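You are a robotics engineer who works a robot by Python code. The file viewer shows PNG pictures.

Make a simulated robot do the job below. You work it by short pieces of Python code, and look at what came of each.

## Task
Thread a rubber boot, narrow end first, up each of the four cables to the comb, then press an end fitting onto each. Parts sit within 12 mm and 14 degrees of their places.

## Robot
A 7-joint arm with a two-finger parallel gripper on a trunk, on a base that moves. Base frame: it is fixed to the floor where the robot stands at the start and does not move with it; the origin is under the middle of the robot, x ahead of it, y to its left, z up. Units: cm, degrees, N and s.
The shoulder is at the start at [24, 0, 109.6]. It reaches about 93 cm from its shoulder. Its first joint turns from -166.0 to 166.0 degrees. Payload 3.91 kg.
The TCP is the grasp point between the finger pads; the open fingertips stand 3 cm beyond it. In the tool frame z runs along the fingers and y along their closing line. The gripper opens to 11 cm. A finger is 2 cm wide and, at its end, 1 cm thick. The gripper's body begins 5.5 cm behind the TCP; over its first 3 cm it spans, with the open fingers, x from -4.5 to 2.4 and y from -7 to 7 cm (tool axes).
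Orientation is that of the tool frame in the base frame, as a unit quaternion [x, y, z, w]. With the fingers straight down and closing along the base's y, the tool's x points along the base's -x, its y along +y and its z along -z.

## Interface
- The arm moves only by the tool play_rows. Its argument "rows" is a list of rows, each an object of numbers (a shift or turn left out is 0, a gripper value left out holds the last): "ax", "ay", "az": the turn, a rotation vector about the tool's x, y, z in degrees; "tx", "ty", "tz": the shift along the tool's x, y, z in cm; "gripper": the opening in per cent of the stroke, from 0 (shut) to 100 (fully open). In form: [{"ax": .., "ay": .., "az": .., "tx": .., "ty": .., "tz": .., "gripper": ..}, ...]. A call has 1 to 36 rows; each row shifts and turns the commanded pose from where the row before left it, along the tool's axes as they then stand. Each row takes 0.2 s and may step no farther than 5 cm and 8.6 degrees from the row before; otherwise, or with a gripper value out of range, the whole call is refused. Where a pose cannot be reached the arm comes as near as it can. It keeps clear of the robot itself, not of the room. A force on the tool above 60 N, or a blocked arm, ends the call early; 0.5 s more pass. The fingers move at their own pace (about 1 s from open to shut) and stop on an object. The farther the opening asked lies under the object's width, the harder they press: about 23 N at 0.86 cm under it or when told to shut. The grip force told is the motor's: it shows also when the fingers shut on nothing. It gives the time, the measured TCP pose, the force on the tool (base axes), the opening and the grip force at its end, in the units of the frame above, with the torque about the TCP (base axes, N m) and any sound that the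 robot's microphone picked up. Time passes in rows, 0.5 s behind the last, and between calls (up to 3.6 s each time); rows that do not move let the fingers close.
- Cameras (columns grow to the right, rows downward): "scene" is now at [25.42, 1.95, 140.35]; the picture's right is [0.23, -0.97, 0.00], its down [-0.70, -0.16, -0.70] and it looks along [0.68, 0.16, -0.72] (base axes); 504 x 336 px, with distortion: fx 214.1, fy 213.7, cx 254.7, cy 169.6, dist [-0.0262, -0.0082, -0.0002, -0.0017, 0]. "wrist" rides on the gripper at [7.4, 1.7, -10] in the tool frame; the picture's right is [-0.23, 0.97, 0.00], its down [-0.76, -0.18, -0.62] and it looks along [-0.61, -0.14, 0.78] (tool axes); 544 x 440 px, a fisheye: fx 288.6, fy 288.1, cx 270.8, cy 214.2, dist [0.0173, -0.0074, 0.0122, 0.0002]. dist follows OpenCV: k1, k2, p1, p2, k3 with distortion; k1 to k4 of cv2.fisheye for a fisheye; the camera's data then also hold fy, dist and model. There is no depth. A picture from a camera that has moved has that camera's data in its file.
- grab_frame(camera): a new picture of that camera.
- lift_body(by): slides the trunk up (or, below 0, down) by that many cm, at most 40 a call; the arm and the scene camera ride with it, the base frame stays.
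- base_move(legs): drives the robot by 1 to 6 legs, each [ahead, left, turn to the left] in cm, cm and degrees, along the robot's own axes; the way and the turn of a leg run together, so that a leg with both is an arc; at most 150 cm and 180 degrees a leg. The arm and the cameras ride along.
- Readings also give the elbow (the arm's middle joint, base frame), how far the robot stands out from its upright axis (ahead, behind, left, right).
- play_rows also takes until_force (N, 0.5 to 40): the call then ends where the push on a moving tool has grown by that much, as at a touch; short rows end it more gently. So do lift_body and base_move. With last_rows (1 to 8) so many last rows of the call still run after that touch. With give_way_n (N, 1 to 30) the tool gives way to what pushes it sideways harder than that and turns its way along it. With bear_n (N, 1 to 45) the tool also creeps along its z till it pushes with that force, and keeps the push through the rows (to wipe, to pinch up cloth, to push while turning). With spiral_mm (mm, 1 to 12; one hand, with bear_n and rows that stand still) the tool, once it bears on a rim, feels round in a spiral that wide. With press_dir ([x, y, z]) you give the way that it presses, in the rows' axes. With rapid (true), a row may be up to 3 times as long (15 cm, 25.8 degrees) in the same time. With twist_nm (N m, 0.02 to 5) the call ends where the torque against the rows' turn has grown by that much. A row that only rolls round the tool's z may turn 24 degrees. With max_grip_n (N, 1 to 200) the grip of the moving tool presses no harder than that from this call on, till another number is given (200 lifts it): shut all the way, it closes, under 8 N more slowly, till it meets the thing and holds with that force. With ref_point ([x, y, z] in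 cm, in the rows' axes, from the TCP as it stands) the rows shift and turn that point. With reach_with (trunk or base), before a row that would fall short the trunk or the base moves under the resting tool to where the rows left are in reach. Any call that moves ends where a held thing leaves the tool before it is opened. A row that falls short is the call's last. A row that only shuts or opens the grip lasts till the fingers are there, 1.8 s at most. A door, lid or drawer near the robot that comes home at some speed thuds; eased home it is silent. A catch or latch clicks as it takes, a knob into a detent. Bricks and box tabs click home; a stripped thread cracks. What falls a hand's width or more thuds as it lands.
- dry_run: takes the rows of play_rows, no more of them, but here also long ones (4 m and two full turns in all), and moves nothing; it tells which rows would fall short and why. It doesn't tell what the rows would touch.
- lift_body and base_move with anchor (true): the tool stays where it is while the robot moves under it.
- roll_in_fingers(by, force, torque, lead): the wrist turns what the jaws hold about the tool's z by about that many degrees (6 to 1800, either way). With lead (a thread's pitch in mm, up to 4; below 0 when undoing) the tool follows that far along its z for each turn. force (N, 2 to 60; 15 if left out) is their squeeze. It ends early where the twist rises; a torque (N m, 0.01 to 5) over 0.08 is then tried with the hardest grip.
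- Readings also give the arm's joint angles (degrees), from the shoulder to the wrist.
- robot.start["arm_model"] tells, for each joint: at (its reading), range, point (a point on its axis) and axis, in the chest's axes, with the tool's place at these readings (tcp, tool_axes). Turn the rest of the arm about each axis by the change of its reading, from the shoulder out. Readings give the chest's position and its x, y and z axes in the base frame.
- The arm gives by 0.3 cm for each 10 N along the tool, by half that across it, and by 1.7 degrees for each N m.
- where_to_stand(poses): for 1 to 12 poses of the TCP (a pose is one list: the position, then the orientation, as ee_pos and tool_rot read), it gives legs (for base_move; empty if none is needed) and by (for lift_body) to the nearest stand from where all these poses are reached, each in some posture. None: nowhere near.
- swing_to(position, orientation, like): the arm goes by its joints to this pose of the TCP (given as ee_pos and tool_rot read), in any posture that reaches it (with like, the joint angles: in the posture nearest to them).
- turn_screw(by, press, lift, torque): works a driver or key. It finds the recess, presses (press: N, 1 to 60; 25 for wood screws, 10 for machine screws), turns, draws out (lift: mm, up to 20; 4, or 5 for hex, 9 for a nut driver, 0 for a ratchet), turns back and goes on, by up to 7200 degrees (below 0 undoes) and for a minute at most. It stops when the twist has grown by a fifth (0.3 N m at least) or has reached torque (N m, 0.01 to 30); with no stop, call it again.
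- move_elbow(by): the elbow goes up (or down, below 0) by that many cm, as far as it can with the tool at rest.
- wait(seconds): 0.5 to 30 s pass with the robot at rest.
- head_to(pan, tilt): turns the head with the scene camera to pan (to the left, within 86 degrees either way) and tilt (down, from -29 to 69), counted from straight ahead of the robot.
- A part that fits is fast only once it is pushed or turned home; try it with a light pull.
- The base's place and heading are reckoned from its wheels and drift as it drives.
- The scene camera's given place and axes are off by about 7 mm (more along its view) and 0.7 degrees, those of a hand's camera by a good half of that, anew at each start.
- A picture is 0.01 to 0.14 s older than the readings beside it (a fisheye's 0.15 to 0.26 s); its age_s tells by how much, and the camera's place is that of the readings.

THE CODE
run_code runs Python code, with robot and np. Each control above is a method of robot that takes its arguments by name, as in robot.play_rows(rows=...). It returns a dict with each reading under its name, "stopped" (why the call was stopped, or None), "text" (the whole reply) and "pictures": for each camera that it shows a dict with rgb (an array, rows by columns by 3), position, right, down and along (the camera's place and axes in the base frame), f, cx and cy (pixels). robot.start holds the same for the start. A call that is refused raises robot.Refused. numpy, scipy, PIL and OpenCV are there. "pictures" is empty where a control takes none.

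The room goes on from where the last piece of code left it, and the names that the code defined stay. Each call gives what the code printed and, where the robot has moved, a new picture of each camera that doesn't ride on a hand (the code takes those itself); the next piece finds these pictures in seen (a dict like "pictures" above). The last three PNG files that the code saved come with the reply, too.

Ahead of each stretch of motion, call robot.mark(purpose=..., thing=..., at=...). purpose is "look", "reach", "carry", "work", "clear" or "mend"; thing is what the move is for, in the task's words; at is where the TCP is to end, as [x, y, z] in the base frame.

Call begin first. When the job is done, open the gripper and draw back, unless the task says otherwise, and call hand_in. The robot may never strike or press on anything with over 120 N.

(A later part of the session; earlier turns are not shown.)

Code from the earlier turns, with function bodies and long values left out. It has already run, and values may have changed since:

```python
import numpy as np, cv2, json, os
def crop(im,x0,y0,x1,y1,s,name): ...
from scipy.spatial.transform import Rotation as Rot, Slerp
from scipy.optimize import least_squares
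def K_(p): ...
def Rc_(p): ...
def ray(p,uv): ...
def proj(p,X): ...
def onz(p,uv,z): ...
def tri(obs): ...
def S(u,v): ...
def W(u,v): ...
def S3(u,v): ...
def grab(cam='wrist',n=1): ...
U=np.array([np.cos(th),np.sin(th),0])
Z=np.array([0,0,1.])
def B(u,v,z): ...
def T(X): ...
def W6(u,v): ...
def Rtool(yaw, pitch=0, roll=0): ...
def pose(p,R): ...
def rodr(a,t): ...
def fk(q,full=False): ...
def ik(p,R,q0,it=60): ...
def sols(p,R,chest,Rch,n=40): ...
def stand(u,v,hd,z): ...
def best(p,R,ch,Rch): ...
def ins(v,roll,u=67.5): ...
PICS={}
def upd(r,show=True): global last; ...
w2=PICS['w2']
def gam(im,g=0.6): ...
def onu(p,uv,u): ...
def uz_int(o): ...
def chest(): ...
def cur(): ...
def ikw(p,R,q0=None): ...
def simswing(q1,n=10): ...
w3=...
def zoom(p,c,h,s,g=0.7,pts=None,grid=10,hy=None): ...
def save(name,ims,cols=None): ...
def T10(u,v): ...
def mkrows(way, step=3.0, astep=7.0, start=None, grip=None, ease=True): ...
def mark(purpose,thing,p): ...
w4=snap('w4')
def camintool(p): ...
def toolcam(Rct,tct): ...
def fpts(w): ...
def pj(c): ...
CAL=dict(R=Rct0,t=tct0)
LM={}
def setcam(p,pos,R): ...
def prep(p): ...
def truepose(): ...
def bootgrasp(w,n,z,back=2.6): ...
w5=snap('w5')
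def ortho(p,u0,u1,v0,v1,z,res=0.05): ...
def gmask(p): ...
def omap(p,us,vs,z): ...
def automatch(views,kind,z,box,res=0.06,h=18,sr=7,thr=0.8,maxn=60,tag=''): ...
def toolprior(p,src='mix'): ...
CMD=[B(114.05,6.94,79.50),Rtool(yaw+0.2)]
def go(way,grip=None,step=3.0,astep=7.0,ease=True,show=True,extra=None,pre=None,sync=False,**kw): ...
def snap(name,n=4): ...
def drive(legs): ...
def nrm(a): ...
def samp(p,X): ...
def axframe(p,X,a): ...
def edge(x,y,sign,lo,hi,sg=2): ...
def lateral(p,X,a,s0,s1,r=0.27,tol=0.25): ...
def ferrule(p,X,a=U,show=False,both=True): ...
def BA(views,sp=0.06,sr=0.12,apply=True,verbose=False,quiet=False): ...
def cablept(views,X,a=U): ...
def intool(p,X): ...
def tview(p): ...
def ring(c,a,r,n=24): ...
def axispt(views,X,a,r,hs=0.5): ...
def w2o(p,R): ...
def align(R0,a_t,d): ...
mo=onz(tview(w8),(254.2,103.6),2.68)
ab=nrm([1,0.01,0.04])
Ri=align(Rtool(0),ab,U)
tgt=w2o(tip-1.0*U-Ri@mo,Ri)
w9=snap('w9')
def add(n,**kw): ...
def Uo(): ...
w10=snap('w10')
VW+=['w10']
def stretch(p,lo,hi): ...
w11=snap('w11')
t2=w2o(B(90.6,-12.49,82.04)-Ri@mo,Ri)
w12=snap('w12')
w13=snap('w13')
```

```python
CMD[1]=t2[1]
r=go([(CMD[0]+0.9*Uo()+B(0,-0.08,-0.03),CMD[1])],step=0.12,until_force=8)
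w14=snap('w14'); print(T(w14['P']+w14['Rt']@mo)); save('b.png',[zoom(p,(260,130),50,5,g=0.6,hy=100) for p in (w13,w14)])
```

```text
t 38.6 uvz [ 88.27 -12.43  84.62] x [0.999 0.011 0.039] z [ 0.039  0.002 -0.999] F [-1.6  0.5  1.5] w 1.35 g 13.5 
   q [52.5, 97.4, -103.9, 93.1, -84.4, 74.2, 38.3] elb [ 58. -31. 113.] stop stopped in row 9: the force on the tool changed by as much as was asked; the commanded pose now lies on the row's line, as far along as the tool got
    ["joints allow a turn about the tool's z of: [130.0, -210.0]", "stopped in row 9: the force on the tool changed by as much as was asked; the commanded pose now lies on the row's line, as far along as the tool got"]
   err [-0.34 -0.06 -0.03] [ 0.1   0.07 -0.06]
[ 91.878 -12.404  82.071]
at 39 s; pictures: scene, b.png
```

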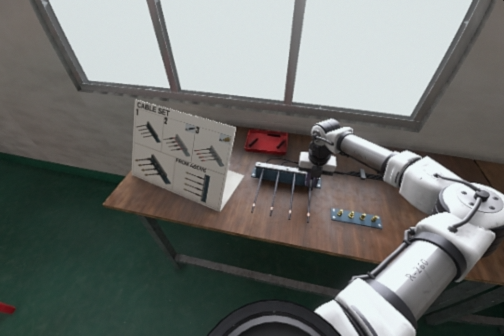

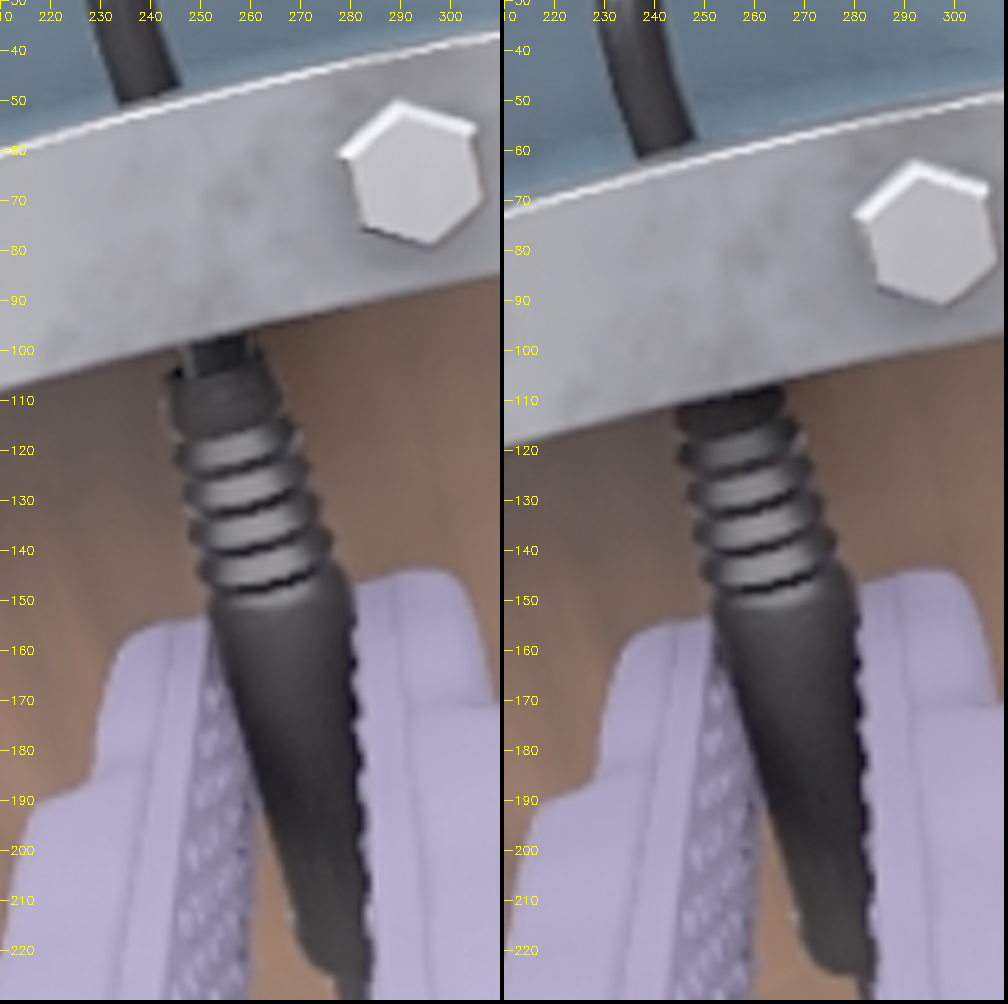

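```python
mark('clear','rubber boot',B(91,-3,90))
p=T(CMD[0])
r=go([(B(p[0],p[1],87.2),CMD[1]),(B(88.8,-10,89.5),Rtool(-5)),(B(91.5,-1,89.5),Rtool(-18))],pre=[{'gripper':21}],step=2.5)
mark('reach','rubber boot',B(114.1,1.3,79.6))
r=drive([[20,0,0]])
w15=snap('w15'); crop(gam(w15['rgb'],0.7),0,0,544,440,2,'wrist.png')
def orthogrid(p,u0,u1,v0,v1,z,res=0.04):
    o=gam(np.clip(ortho(p,u0,u1,v0,v1,z,res),0,255),0.7).copy()
    for u in range(int(u0)+1,int(u1)):
        for v in range(int(v0)+1,int(v1)): cv2.circle(o,(int(round((v1-v)/res)),int(round((u1-u)/res))),1 if (u%5==0 and v%5==0) else 0,(255,255,0),-1)
        if u%2==0: cv2.putText(o,str(u),(0,int((u1-u)/res)+4),0,0.35,(255,255,0))
    for v in range(int(v0)+1,int(v1)):
        if v%2==0: cv2.putText(o,str(v),(int((v1-v)/res)-6,10),0,0.35,(255,255,0))
    return o
save('a.png',[orthogrid(p,105,125,-4,21,78.0) for p in (w2,w3,w4,w5)],2)
```

```text
t 41.4 uvz [91.53 -0.94 89.68] x [ 0.952 -0.306 -0.   ] z [-0.001 -0.002 -1.   ] F [ 0.3 -0.9 -0.3] w 2.33 g 0.1 
   q [36.7, 101.0, -101.6, 84.4, -77.8, 79.9, 62.9] elb [ 64. -24. 116.] stop None
    ["joints allow a turn about the tool's z of: [110.0, -230.0]"]
   err [0.03 0.06 0.18] [-0.11  0.04  0.19]
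t 43.3 uvz [111.54  -0.94  89.46] x [ 0.953 -0.304 -0.   ] z [-0.001 -0.002 -1.   ] F [ 0.7  0.3 -0.4] w 2.33 g 0.1 
   q [36.8, 101.0, -101.6, 84.4, -77.8, 79.9, 62.7] elb [ 84. -24. 116.] stop None
   base [29.518 -4.72   0.   ] 18.4
at 43 s; pictures: scene, wrist.png, a.png
```

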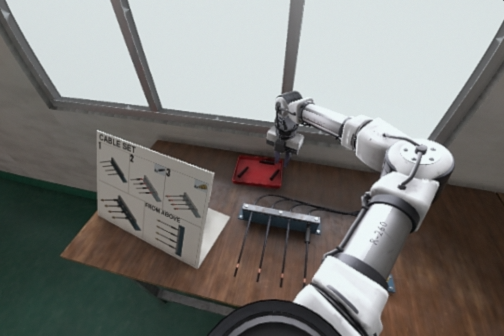

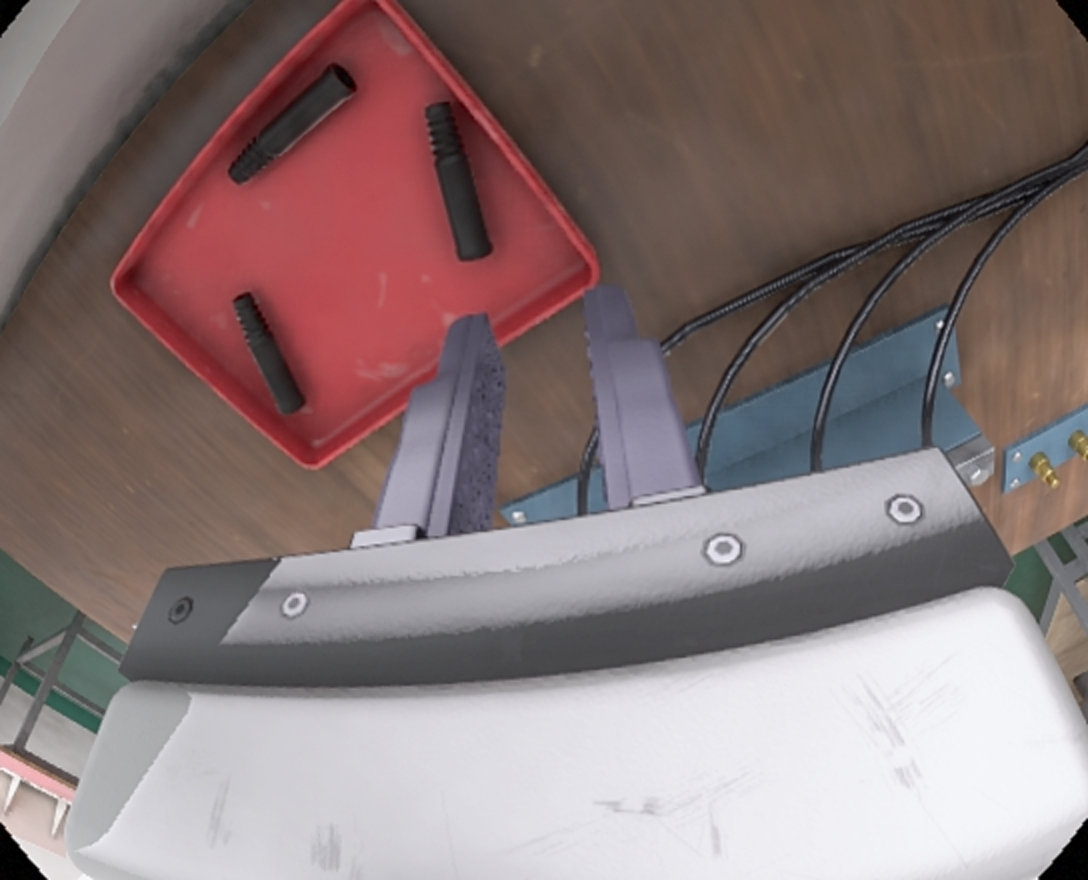

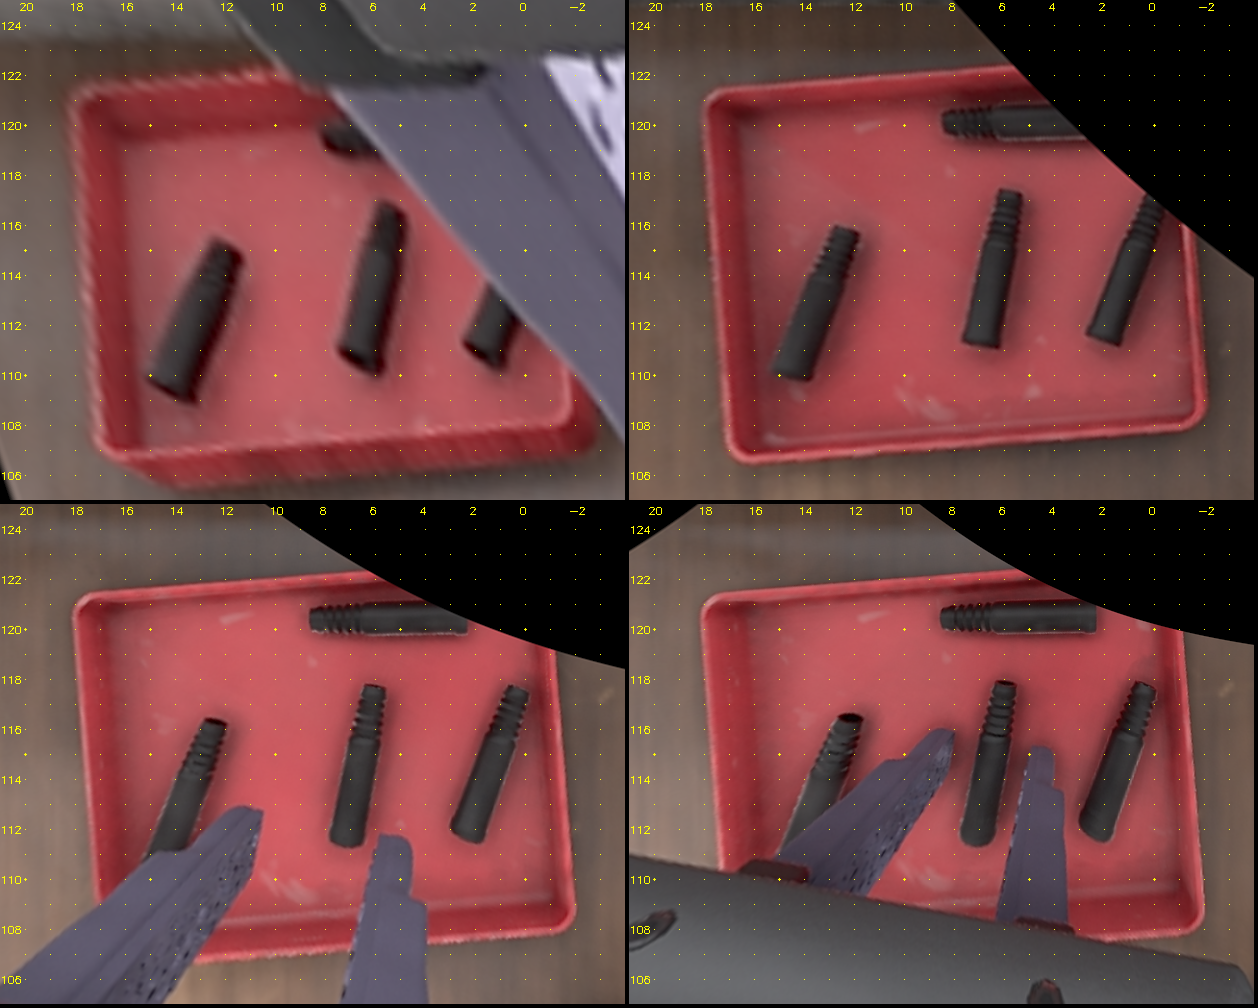

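```python
def relocate(name,pts):
    # planar fit of a new view on known landmarks (first guess for matching)
    p=PICS[name]; P,R=toolprior(p); X=np.array([LM[k] for k in pts]); uv=np.array(list(pts.values()))
    def f(x):
        Rz=Rot.from_rotvec(np.radians(x[2])*Z).as_matrix(); Pt=P+B(x[0],x[1],0);Rt=Rz@R; setcam(p,Pt+Rt@CAL['t'],Rt@CAL['R']); p['P']=Pt;p['Rt']=Rt; return (proj(p,X)-uv).ravel()
    s=least_squares(f,np.zeros(3)); f(s.x); print('reloc',s.x.round(2),s.fun.round(1))
relocate('w15',{'baseL1':W(517,516),'baseR1':W(940,325),'b3n':W(438,105),'b1n':W(242,298)})
VW+=['w15']
automatch(['w2','w3','w4','w5','w15'],'table',CAL['zt'],(85,125,-45,45),tag='c',maxn=30); automatch(['w3','w4','w5','w15'],'tray',76.42,(108,121,-0.5,17),h=11,thr=0.85)
add('baseL1',w15=W(517,516)); add('baseR1',w15=W(940,325)); add('b3n',w15=W(438,105)); add('b1n',w15=W(242,298))
BA(VW)
def bootaxis(k,vs):
    a=nrm(LM[k+'n']-LM[k+'w']); ss=((0.7,0.52),(1.6,0.57),(3.1,0.67),(4.3,0.68),(5.5,0.68)); P=np.array([axispt(vs,LM[k+'n']-s*a,a,r_)[0] for s,r_ in ss])
    c=np.polyfit([s for s,_ in ss],P,1); print(T(P).round(2)); return c[1],-nrm(c[0])
n3,a3=bootaxis('b3',['w3','w4','w5','w15']); print(T(n3),T(a3))
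yaw=np.degrees(np.arctan2(T(a3)[1],T(a3)[0])); pg=n3-4.3*a3+0.12*np.cross(Z,a3); pg[2]=79.65
tg=w2o(pg,Rtool(yaw)); mark('reach','rubber boot',tg[0])
r=go([(tg[0]+2.6*Z,tg[1])],step=2.0)
w16=snap('w16'); VW+=['w16']
def applyG(p):
    Rg,t_=CAL['G'][p['grp']]; P,R=toolprior(p); p['P']=Rg@P+t_;p['Rt']=Rg@R; setcam(p,p['P']+p['Rt']@CAL['t'],p['Rt']@CAL['R'])
applyG(w16)
def foot(P,R,w,dz): return [P+R@np.array([x,s*(w/2+y),3+dz]) for s in (-1,1) for x in np.linspace(-1,1,9) for y in (0,1)]
save('b.png',[zoom(w16,(275,150),60,5,g=0.6,hy=95,pts=proj(w16,foot(w16['P'],w16['Rt'],2.33,w16['P'][2]-3-z)+[n3])) for z in (78,77)])
```

```text
reloc [-0.22 -0.05  0.03] [ 1.3  1.7  2.2  1.9 -1.2 -1.  -1.5 -0.2]
table 27 {'w2': 9, 'w3': 16, 'w4': 12, 'w5': 9, 'w15': 20}
tray 9 {'w3': 4, 'w4': 6, 'w5': 5, 'w15': 6}
cost 106.2 n 348 cal [-0.533 -0.706  0.153 -0.169  0.121 -0.13   0.099 -0.011  0.002 75.966] rms 0.15 grp 0.03 [-0.19 -0.05  0.14]
   w8 [ 0.05 -0.    0.02 -0.03 -0.03 -0.02] [69.78 -6.68 88.33]
   w9 [-0.    0.03  0.06 -0.06  0.04  0.01] [ 67.17 -12.49  84.5 ]
   w10 [ 0.01 -0.01  0.03  0.07 -0.01 -0.01] [ 68.25 -12.42  84.6 ]
   w15 [-0.04  0.01  0.   -0.   -0.    0.05] [111.26  -0.95  89.67]
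[[116.82   0.29  77.  ]
 [115.97   0.59  77.04]
 [114.57   1.13  77.1 ]
 [113.45   1.55  77.13]
 [112.32   1.96  77.15]]
[117.474   0.037  76.993] [ 0.936 -0.35  -0.03 ]
t 45.3 uvz [113.64   1.67  82.23] x [ 0.938 -0.346 -0.006] z [-0.006  0.    -1.   ] F [ 1.5 -0.3  0.6] w 2.33 g 0.1 
   q [29.9, 94.4, -106.3, 76.2, -81.5, 75.6, 64.5] elb [ 86. -20. 111.] stop None
    ["joints allow a turn about the tool's z of: [110.0, -230.0]"]
   err [-0.04 -0.02  0.12] [0.01 0.36 0.33]
at 45 s; pictures: scene, b.png
```

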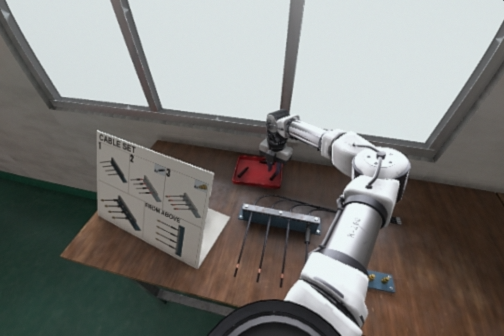

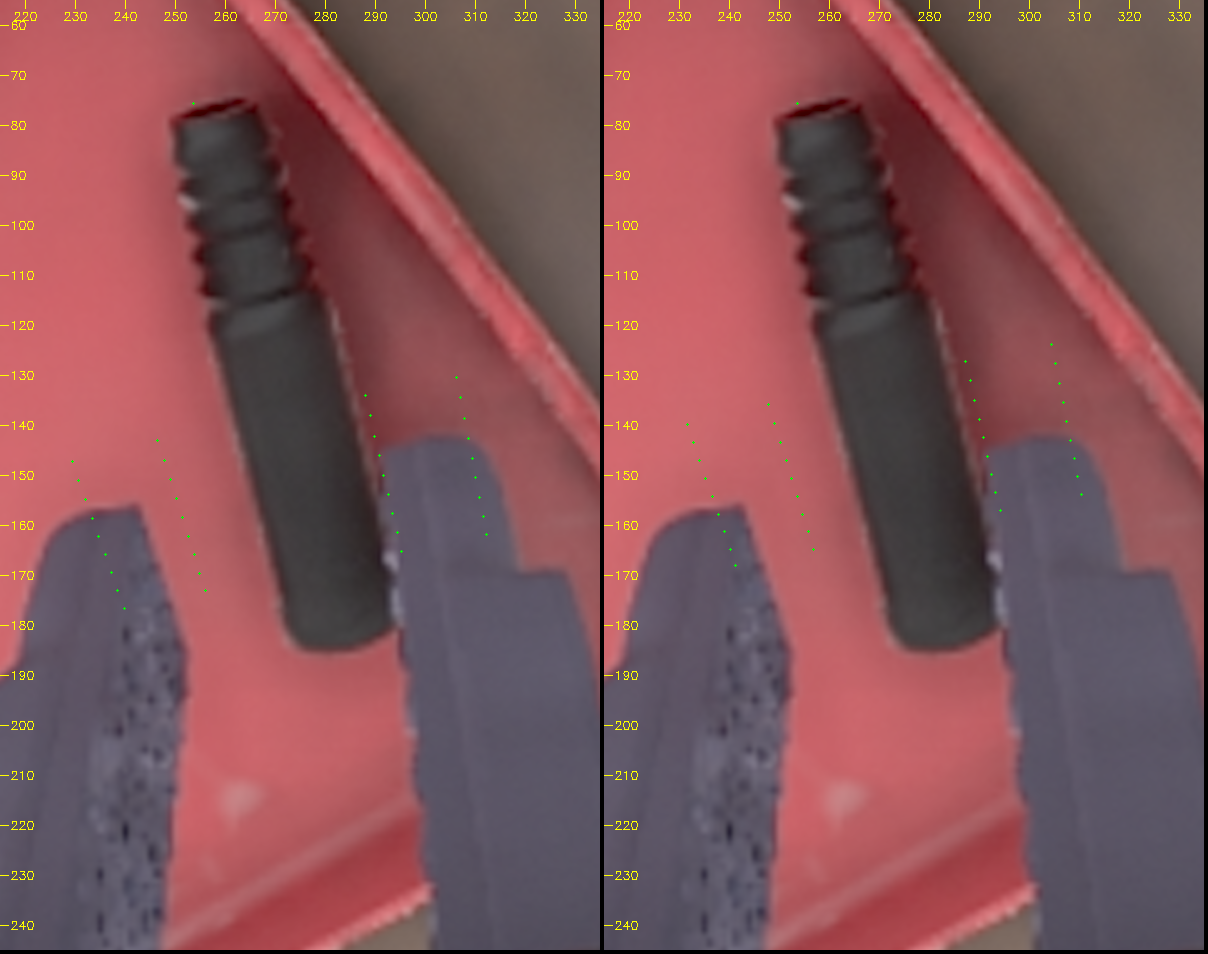

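```python
def traymatch(vs,tag):
    automatch(vs,'table',CAL['zt'],(98,125,-25,40),tag=tag,maxn=18); automatch(vs,'tray',76.42,(108,121,-0.5,17),h=11,thr=0.85,tag=tag)
add('b3n',w16=(257.3,76.9)); traymatch(['w4','w5','w15','w16'],'d'); BA(VW)
def rel(p,P,R):
    # command that takes the tool from its fitted pose in picture p to world pose (P,R)
    Pc,Rc=p['cmd']; return Pc+Rc@(p['Rt'].T@(P-p['P'])),Rc@p['Rt'].T@R
n3,a3=bootaxis('b3',['w3','w4','w5','w15']); pg=n3-4.3*a3+0.12*np.cross(Z,a3); pg[2]=n3[2]+2.65
r=go([rel(w16,pg,Rtool(yaw))],step=0.6,until_force=6)
w17=snap('w17'); applyG(w17)
if not r['stopped']:
    r=upd(robot.play_rows(rows=[{'gripper':0}])); w18=snap('w18')
    save('b.png',[zoom(p,(270,145),50,6,g=0.55,hy=75) for p in (w17,w18)])
```

```text
table 15 {'w4': 12, 'w5': 10, 'w15': 11, 'w16': 10}
tray 7 {'w4': 7, 'w5': 6, 'w15': 2, 'w16': 2}
cost 123.8 n 409 cal [-0.543 -0.694  0.153 -0.17   0.118 -0.121  0.097 -0.012  0.002 75.98 ] rms 0.147 grp 0.01 [-0.1   0.04  0.08]
   w9 [ 0.    0.03  0.06 -0.06  0.05  0.01] [ 67.2  -12.49  84.51]
   w10 [ 0.01 -0.01  0.03  0.07 -0.01 -0.01] [ 68.27 -12.42  84.61]
   w15 [-0.05  0.02  0.03 -0.09 -0.06  0.11] [111.27  -0.94  89.67]
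   w16 [-0.02 -0.04 -0.03  0.08  0.06 -0.08] [113.6    1.77  82.24]
[[116.82   0.28  77.03]
 [115.97   0.59  77.07]
 [114.58   1.13  77.13]
 [113.45   1.54  77.15]
 [112.33   1.96  77.17]]
t 46.9 uvz [113.7    1.51  79.74] x [ 0.934 -0.357  0.002] z [ 0.003  0.001 -1.   ] F [-1.1 -0.5  0. ] w 2.33 g 0.2 
   q [29.9, 92.5, -107.7, 76.2, -83.2, 73.2, 65.3] elb [ 86. -20. 110.] stop None
    ["joints allow a turn about the tool's z of: [110.0, -230.0]"]
   err [ 0.12 -0.06  0.2 ] [ 0.01  0.08 -0.12]
t 48.0 uvz [113.5    1.58  79.7 ] x [ 0.934 -0.357  0.002] z [ 0.003  0.001 -1.   ] F [-0.8 -0.3 -1. ] w 1.38 g 14.3 
   q [29.9, 92.5, -107.8, 76.2, -83.2, 73.2, 65.3] elb [ 86. -20. 110.] stop None
    ['mean force: [0.01, 0.04, 0.11]', "joints allow a turn about the tool's z of: [110.0, -230.0]"]
at 48 s; pictures: scene, b.png
```

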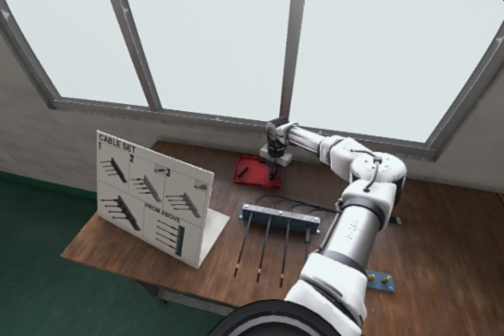

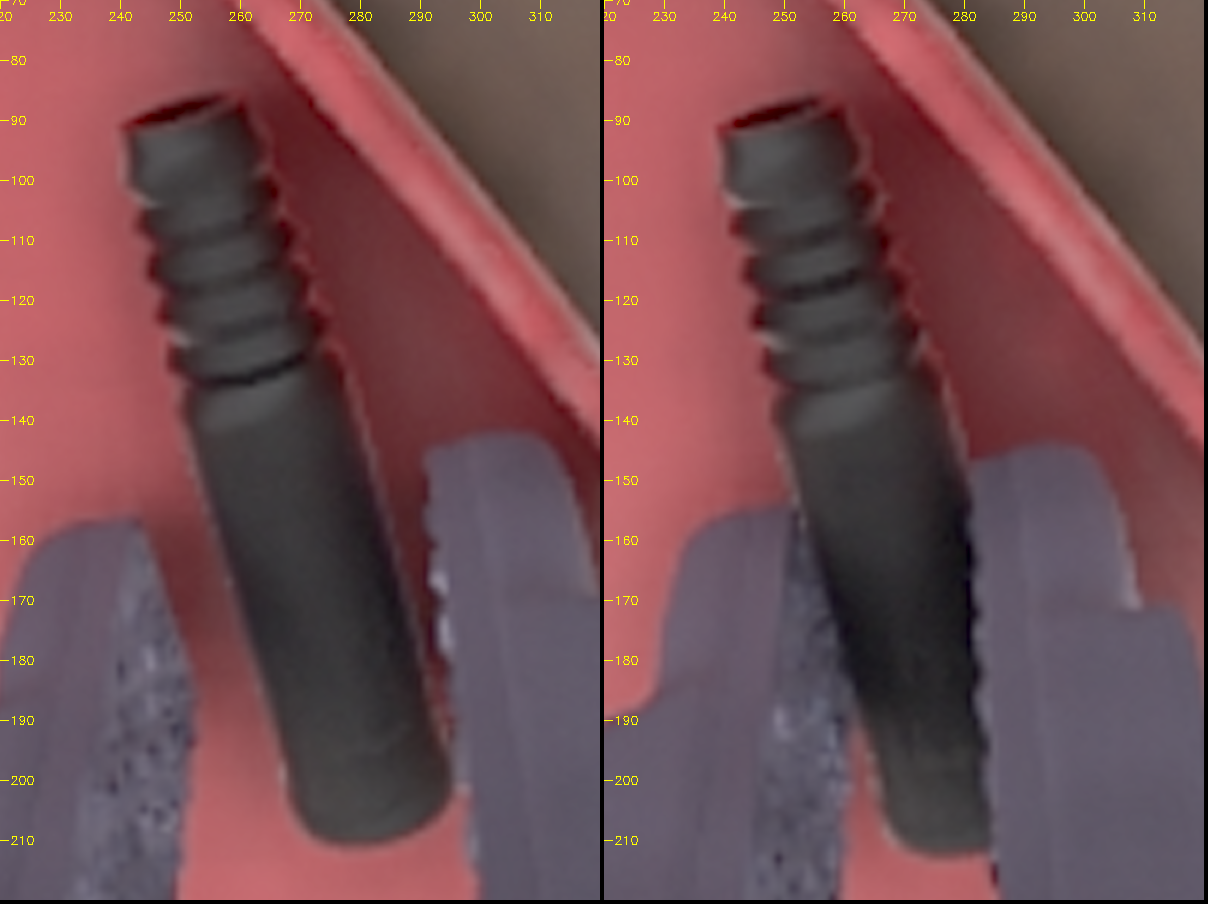

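```python
VW+=['w17']; add('b3n',w17=(250.2,88.8)); traymatch(['w4','w5','w15','w16','w17'],'d'); BA(VW,quiet=True)
n3,a3=bootaxis('b3',['w3','w4','w5','w15']); n2,a2=bootaxis('b2',['w2','w3','w4','w5']); print('in hand',intool(w17,n3),w17['Rt'].T@a3,'first',intool(w5,n2),w5['Rt'].T@a2,T(w17['P']),T(w5['P']))
mark('carry','rubber boot',B(66.7,-6.4,84.6))
r=go([(CMD[0]+3.2*Z,CMD[1]),(B(110,1,88),Rtool(-12)),(B(101,-1,90.5),Rtool(0))])
r=drive([[-20,0,0]])
w19=snap('w19'); crop(gam(w19['rgb'],0.8),0,0,544,440,2,'wrist.png')
```

```text
table 18 {'w4': 14, 'w5': 11, 'w15': 11, 'w16': 13, 'w17': 9}
tray 7 {'w4': 6, 'w5': 4, 'w15': 3, 'w16': 5, 'w17': 4}
cost 136.4 n 430 cal [-0.539 -0.687  0.161 -0.172  0.115 -0.119  0.096 -0.012  0.002 75.985] rms 0.149 grp 0.03 [-0.1   0.05  0.07]
[[116.83   0.28  77.03]
 [115.98   0.59  77.07]
 [114.58   1.12  77.13]
 [113.45   1.54  77.16]
 [112.33   1.96  77.18]]
[[116.88   6.24  77.  ]
 [115.99   6.4   77.07]
 [114.52   6.67  77.13]
 [113.34   6.89  77.17]
 [112.16   7.11  77.19]]
in hand [4.269 0.078 2.797] [ 0.999 -0.005  0.033] first [3.59  0.145 2.626] [0.999 0.002 0.041] [113.509   1.622  79.808] [114.059   6.913  79.612]
t 50.2 uvz [100.75  -1.07  90.73] x [ 1.    -0.001  0.002] z [ 0.002 -0.    -1.   ] F [ 0.7 -0.1 -0.6] w 1.38 g 13.6 
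   q [48.6, 104.9, -98.5, 109.2, -78.4, 77.3, 57.9] elb [ 79. -29. 119.] stop None
    ["joints allow a turn about the tool's z of: [120.0, -230.0]"]
   err [-0.25 -0.07  0.23] [-0.02 -0.11 -0.08]
t 52.1 uvz [80.76 -0.73 90.67] x [ 1.    -0.001  0.002] z [ 0.002 -0.    -1.   ] F [ 0.1  1.  -0.5] w 1.38 g 13.8 
   q [48.5, 104.8, -98.5, 109.1, -78.4, 77.4, 57.9] elb [ 59. -29. 118.] stop None
   base [ 9.184 -4.602  0.   ] 18.2
at 52 s; pictures: scene, wrist.png
```

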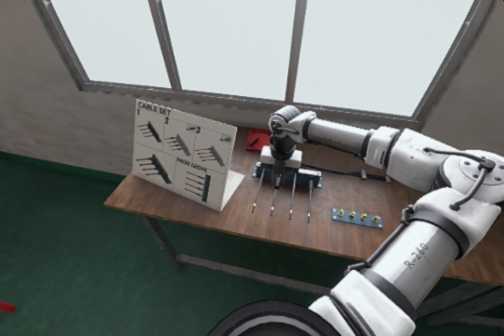

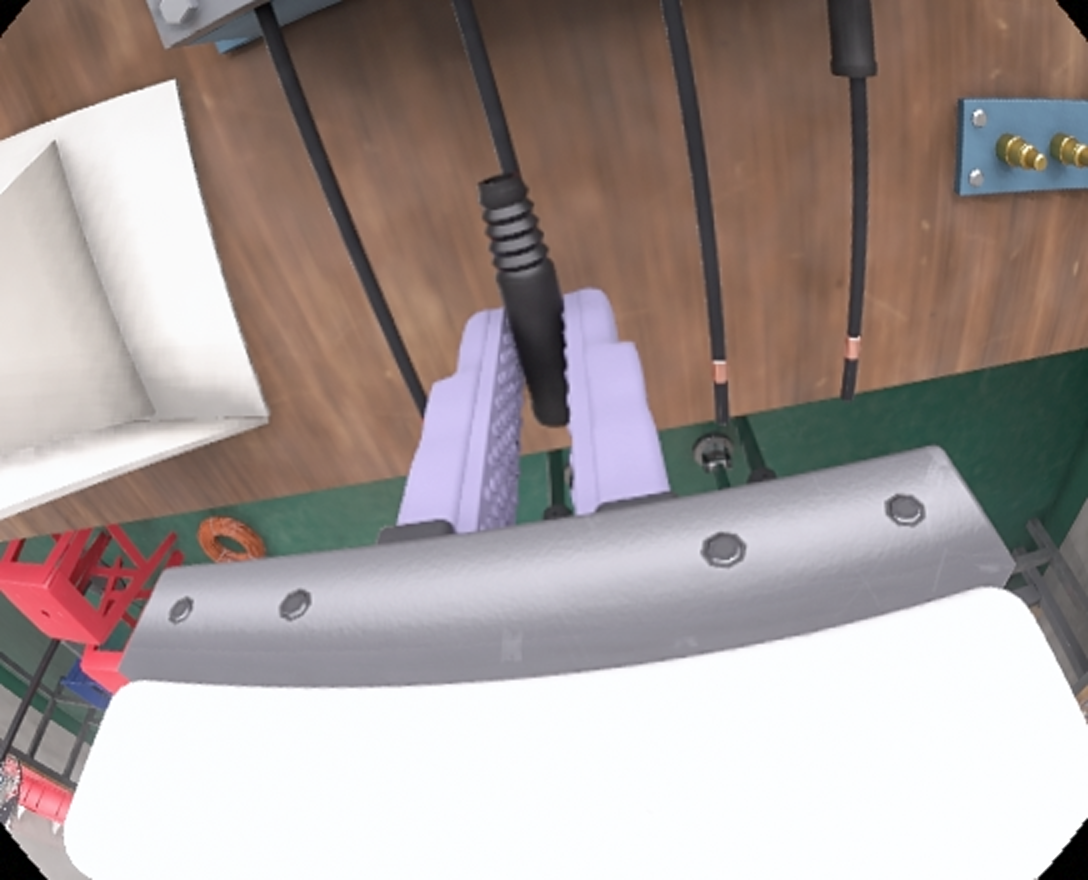

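```python
for p,uv in ((w11,(243.5,72)),(w10,(238.2,44.6)),(w9,(231,21))):
    ferrule(tview(p),onz(tview(p),uv,2.76),a=ab,show=True,both=False)
relocate('w19',{'fitBL':W(979,118),'fitFL':W(976,178),'F3':W(720,372),'F4':W(853,348),'cL':W(177,12)})
add('fitBL',w19=W(979,118)); add('fitFL',w19=W(976,178)); add('F3',w19=ferrule(w19,LM['F3'],show=True)); VW+=['w19']
automatch(['w7','w8','w19'],'table',CAL['zt'],(66,92,-35,20),tag='e',h=14,maxn=25); BA(VW)
print('F4 now',ferrule(w19,LM['F4']),proj(w19,LM['F4']))
mo=onz(tview(w19),(248.7,89.2),2.82); ab=nrm([1,0.005,0.04]); print(mo)
Ri=align(Rtool(0),ab,U); tip=LM['F3']-2.8*U; Pp=tip-0.8*U-Ri@mo
r=go([rel(w19,Pp+B(2,1,3.5),Ri),rel(w19,Pp+B(0.2,0.2,1.5),Ri),rel(w19,Pp,Ri)],step=2.3)
w20=snap('w20'); applyG(w20); VW+=['w20']
for k in ('F1','F2','F3'): add(k,w20=ferrule(w20,LM[k],show=True))
automatch(['w7','w8','w9','w19','w20'],'table',CAL['zt'],(66,92,-35,20),tag='e',h=14,maxn=40); BA(VW)
print('F3',T(LM['F3']),'mouth',T(w20['P']+w20['Rt']@mo),'axis',T(w20['Rt']@ab))
save('b.png',zoom(w20,(250,70),45,7,g=0.6,hy=70,pts=proj(tview(w20),np.r_[[mo+s*ab for s in np.arange(-2,5,.5)],ring(mo,ab,.48)])))
```

```text
dia 0.581 0.581 len 1.027 tip -2.994 slope 0.000
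  dia 0.580 0.580 len 1.007 tip -2.813 slope 0.000
  dia 0.581 0.581 len 0.993 tip -2.778 slope 0.000
reloc [ 0.28 -0.15 -0.  ] [-1.1  0.9 -1.1  0.6 -0.9 -1.5  0.9 -1.8  1.5  0.8]
  dia 0.576 0.544 len 1.099 tip -2.625 slope -0.001
table 25 {'w7': 22, 'w8': 15, 'w19': 22}
cost 143.7 n 492 cal [-0.555 -0.68   0.165 -0.167  0.114 -0.119  0.096 -0.012  0.002 75.995] rms 0.143 grp 0.1 [ 0.14 -0.11 -0.06]
   w15 [-0.06  0.    0.01 -0.08 -0.09  0.12] [111.27  -0.93  89.68]
   w16 [-0.04 -0.08 -0.06  0.09  0.04 -0.06] [113.6    1.78  82.25]
   w17 [-0.01  0.07  0.06 -0.01  0.04 -0.03] [113.51   1.62  79.81]
   w19 [ 0.02  0.06  0.    0.   -0.   -0.02] [80.84 -0.84 90.59]
F4 now [425.936 171.856] [428.007 171.036]
[ 4.272 -0.002  2.82 ]
t 54.6 uvz [66.7  -6.56 84.7 ] x [0.999 0.009 0.035] z [ 0.035  0.001 -0.999] F [ 0.1 -0.6  0.9] w 1.38 g 14.2 
   q [68.0, 105.1, -104.6, 137.0, -91.9, 68.3, 67.0] elb [ 49. -36. 118.] stop None
    ["joints allow a turn about the tool's z of: [100.0, -240.0]"]
   err [ 0.01 -0.16 -0.01] [0.07 0.42 0.27]
  dia nan nan len nan tip nan slope nan
  dia 0.589 0.572 len 1.001 tip -2.794 slope -0.001
  dia 0.594 0.330 len 0.977 tip -2.766 slope -0.104
table 40 {'w7': 27, 'w8': 22, 'w9': 16, 'w19': 25, 'w20': 16}
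cost 172.7 n 541 cal [-0.533 -0.686  0.139 -0.174  0.115 -0.119  0.096 -0.012  0.003 75.974] rms 0.147 grp 0.1 [ 0.12 -0.08 -0.02]
   w16 [-0.04 -0.07 -0.06  0.09  0.04 -0.06] [113.61   1.78  82.24]
   w17 [-0.01  0.07  0.06 -0.01  0.05 -0.04] [113.51   1.62  79.8 ]
   w19 [-0.01  0.05  0.   -0.   -0.04 -0.08] [80.82 -0.85 90.58]
   w20 [0.15 0.08 0.04 0.   0.04 0.07] [66.77 -6.61 84.8 ]
F3 [74.731 -6.499 81.972] mouth [71.137 -6.559 82.123] axis [ 1.     0.005 -0.006]
at 55 s; pictures: scene, b.png
```

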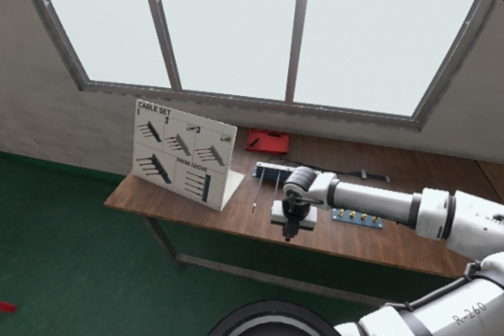

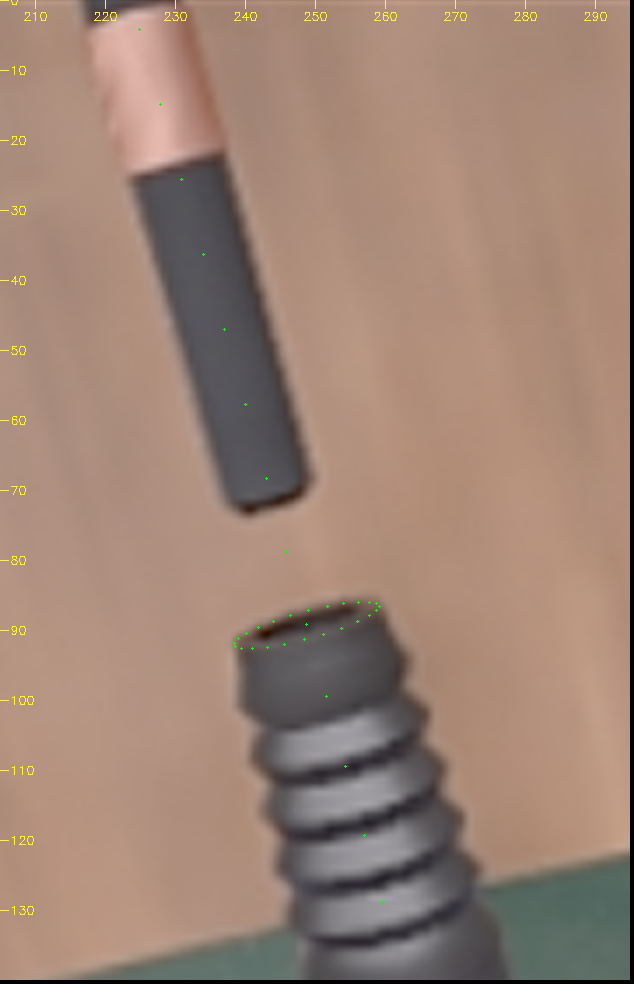

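```python
def ferrule(p,X,a=U,show=False,side='both'):
    X=X.copy()
    for it in range(3):
        n,b=axframe(p,X,a); L=[lateral(p,X,a,*s) for s,k in (((0.7,1.6),'far'),((-1.6,-0.7),'near')) if side in ('both',k)]; X=X+b*np.mean([l[0] for l in L])
        s=np.arange(-3.5,1.5,0.01);t=np.arange(-0.08,0.081,0.02); I=samp(p,X+0.29*n+s[:,None,None]*a+t[None,:,None]*b)[...,0].mean(1)
        e0=edge(s,I,1,-1,0);e1=edge(s,I,-1,0,1); X=X+a*((e0+e1)/2 if side!='near' else e0+0.5)
    if show: print('  dia',np.round(L,3).ravel(),'len %.3f'%(e1-e0))
    return proj(p,X)
add('F3',w20=ferrule(w20,LM['F3'],show=True,side='near')); BA(VW)
M=w20['P']+w20['Rt']@mo; print('F3',T(LM['F3']),'mouth',T(M))
tip=LM['F3']-2.8*U
mark('work','rubber boot',B(91.9,-6.5,82)-Ri@mo)
r=go([rel(w20,tip-0.5*U-Ri@mo,Ri),rel(w20,tip+1.0*U-Ri@mo,Ri)],step=0.2,until_force=7)
w21=snap('w21'); save('b.png',[zoom(p,(250,70),45,7,g=0.6,hy=70,pts=proj(tview(p),[mo+s*ab for s in np.arange(-2,5,.5)])) for p in (w20,w21)])
```

```text
dia [0.  0.6] len 0.993
cost 157.9 n 541 cal [-0.536 -0.674  0.131 -0.174  0.112 -0.116  0.095 -0.012  0.003 75.972] rms 0.141 grp 0.1 [ 0.12 -0.08 -0.02]
   w16 [-0.04 -0.07 -0.06  0.09  0.04 -0.06] [113.61   1.78  82.24]
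   w17 [-0.01  0.07  0.06 -0.01  0.05 -0.04] [113.51   1.63  79.8 ]
   w19 [ 0.01  0.05  0.    0.   -0.06 -0.08] [80.82 -0.86 90.58]
   w20 [ 0.07  0.03  0.06 -0.    0.06  0.07] [66.76 -6.6  84.79]
F3 [74.737 -6.518 81.983] mouth [71.13  -6.549 82.118]
t 57.3 uvz [68.28 -6.53 84.7 ] x [ 0.999 -0.001  0.044] z [ 0.044 -0.005 -0.999] F [-0.2  0.2  0.3] w 1.38 g 14.2 
   q [66.2, 104.7, -104.9, 134.3, -92.1, 68.4, 66.8] elb [ 50. -36. 118.] stop None
    ["joints allow a turn about the tool's z of: [100.0, -230.0]"]
   err [-0.22 -0.17  0.14] [-0.08  0.2  -0.05]
at 57 s; pictures: scene, b.png
```

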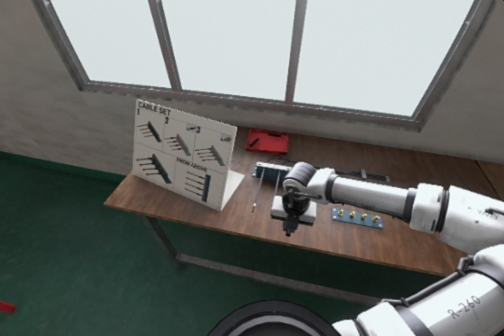

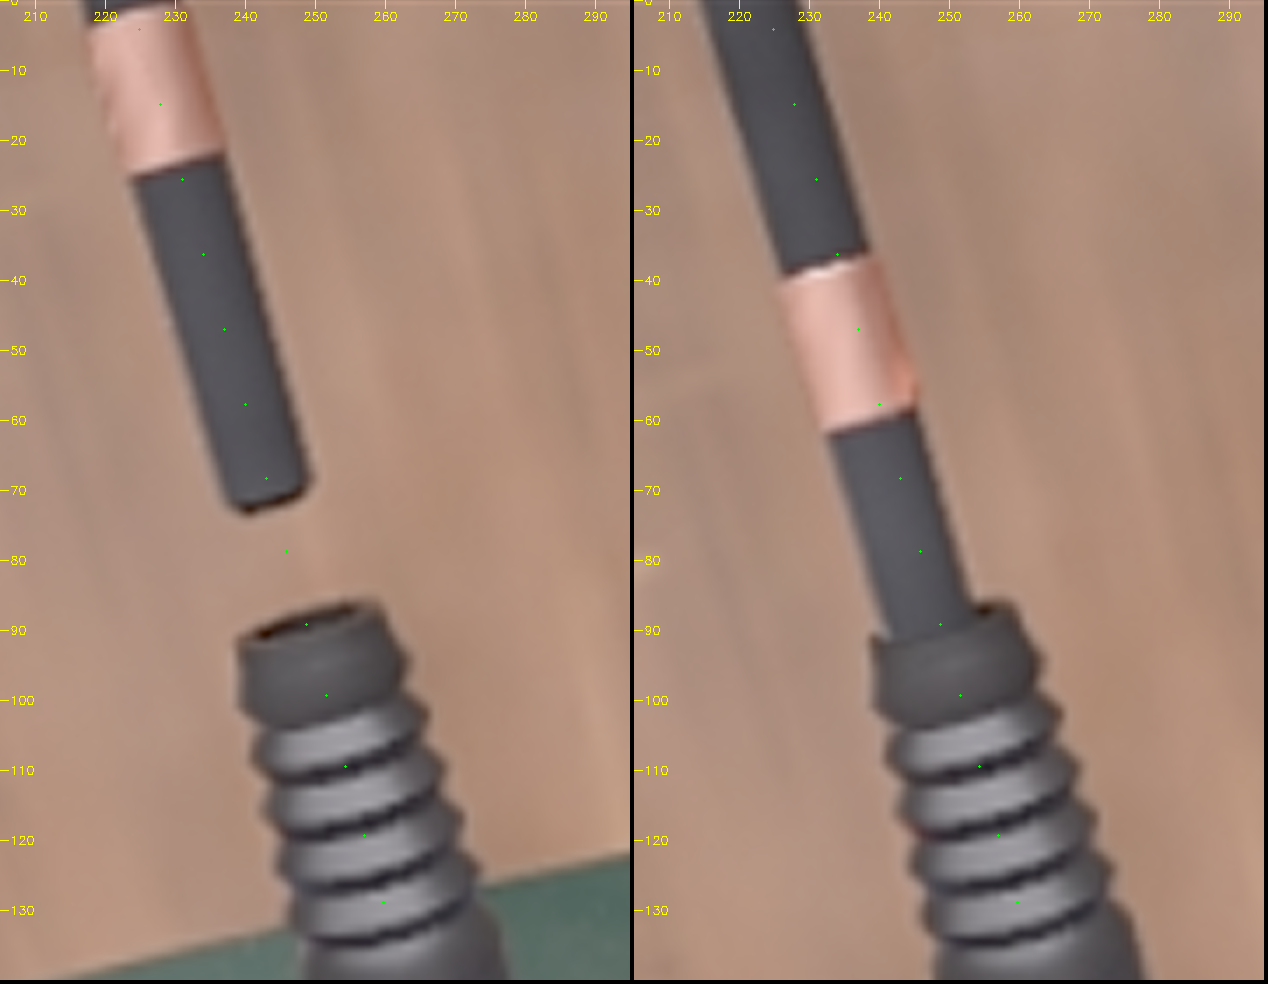

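```python
def slide(v,z=82.0):
    t2=w2o(B(91.0,v,z)-Ri@mo,Ri); d=t2[1].T@Uo()*0.14
    ex=[dict(tx=float(d[0]),ty=float(d[1]),tz=float(d[2])) for i in range(9)]
    r=go([t2],step=0.9,ease=False,extra=ex,until_force=8)
    if r['stopped']: CMD[1]=t2[1]
    else: CMD[0]=CMD[0]+9*0.14*Uo()
    return r
r=slide(-6.5)
w22=snap('w22'); applyG(w22); print(T(w22['P']+w22['Rt']@mo)); crop(gam(w22['rgb'],0.7),0,0,544,440,2,'wrist.png')
```

```text
t 67.0 uvz [87.47 -6.58 84.55] x [ 0.999 -0.003  0.033] z [ 0.033  0.003 -0.999] F [-1.4  0.2 -0.9] w 1.38 g 14.4 
   q [47.5, 98.8, -104.9, 95.5, -83.6, 73.1, 45.9] elb [ 60. -29. 114.] stop stopped in row 30: the force on the tool changed by as much as was asked; the commanded pose now lies on the row's line, as far along as the tool got
    ["joints allow a turn about the tool's z of: [140.0, -210.0]", "stopped in row 30: the force on the tool changed by as much as was asked; the commanded pose now lies on the row's line, as far along as the tool got"]
   err [ 0.98 -0.12 -0.12] [ 0.17  0.41 -0.38]
[91.91  -6.624 81.897]
at 67 s; pictures: scene, wrist.png
```

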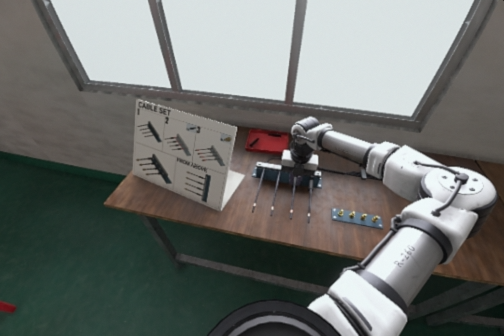

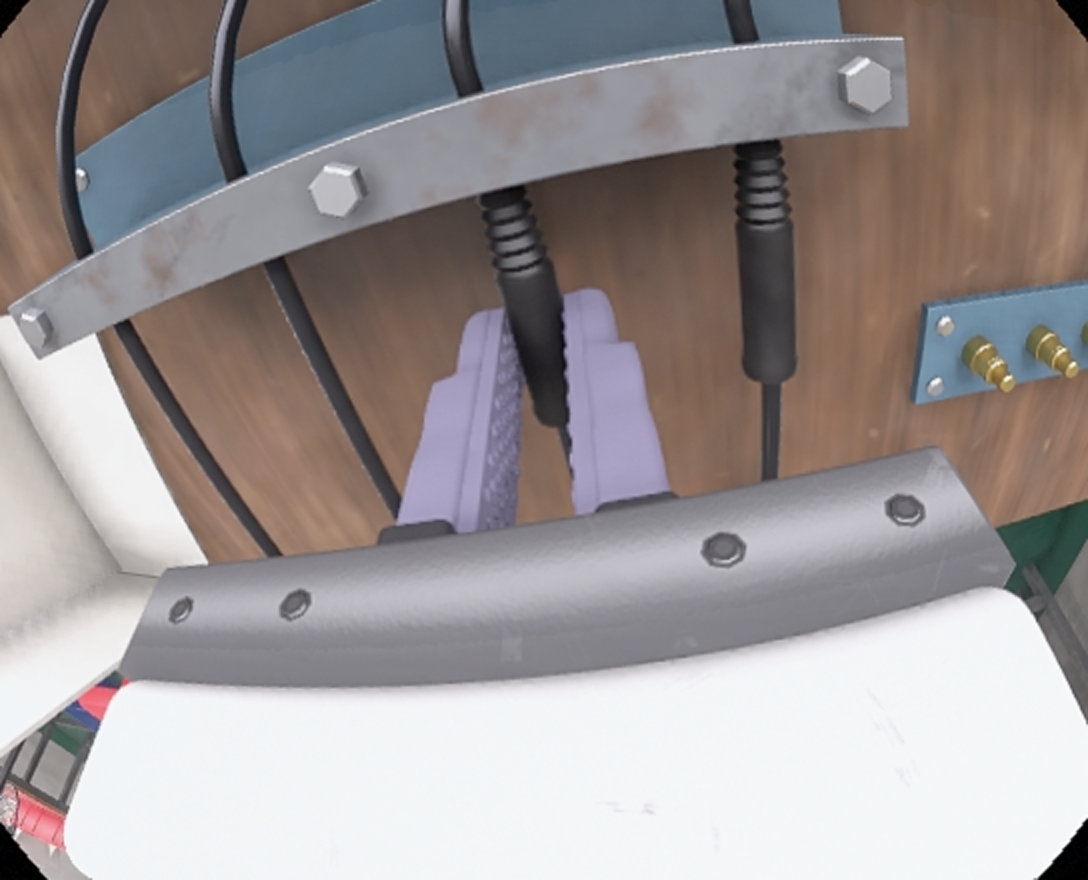

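```python
mark('clear','rubber boot',B(90,0,89.5))
p=T(CMD[0])
r=go([(B(p[0],p[1],87.2),CMD[1]),(B(88,-5,89.3),Rtool(-3)),(B(90,0,89.5),Rtool(-10))],pre=[{'gripper':21}],step=2.5)
mark('reach','rubber boot',B(112.7,14.1,79.6))
r=drive([[20,0,0]])
w23=snap('w23'); crop(gam(w23['rgb'],0.7),0,0,544,440,2,'wrist.png')
print({k:(proj(w23,LM[k])*2+.5).round() for k in ('baseL1','baseR1','b1n','b4n')})
```

```text
t 69.4 uvz [89.95  0.06 89.5 ] x [ 0.985 -0.172 -0.004] z [-0.004 -0.001 -1.   ] F [0.2 0.3 0.1] w 2.27 g 0.1 
   q [37.3, 101.9, -102.0, 87.5, -77.2, 78.9, 57.2] elb [ 64. -23. 116.] stop None
    ["joints allow a turn about the tool's z of: [120.0, -230.0]"]
   err [-0.05  0.06  0.  ] [-0.05  0.25  0.1 ]
t 71.3 uvz [109.75  -0.28  89.46] x [ 0.985 -0.174 -0.004] z [-0.004 -0.001 -1.   ] F [-0.5 -0.9 -0.8] w 2.27 g 0.0 
   q [37.4, 101.9, -102.0, 87.5, -77.2, 78.9, 57.2] elb [ 83. -24. 116.] stop None
   base [29.271 -4.606  0.   ] 18.1
{'baseL1': array([475., 493.]), 'baseR1': array([926., 344.]), 'b1n': array([216., 228.]), 'b4n': array([228.,  99.])}
at 71 s; pictures: scene, wrist.png
```

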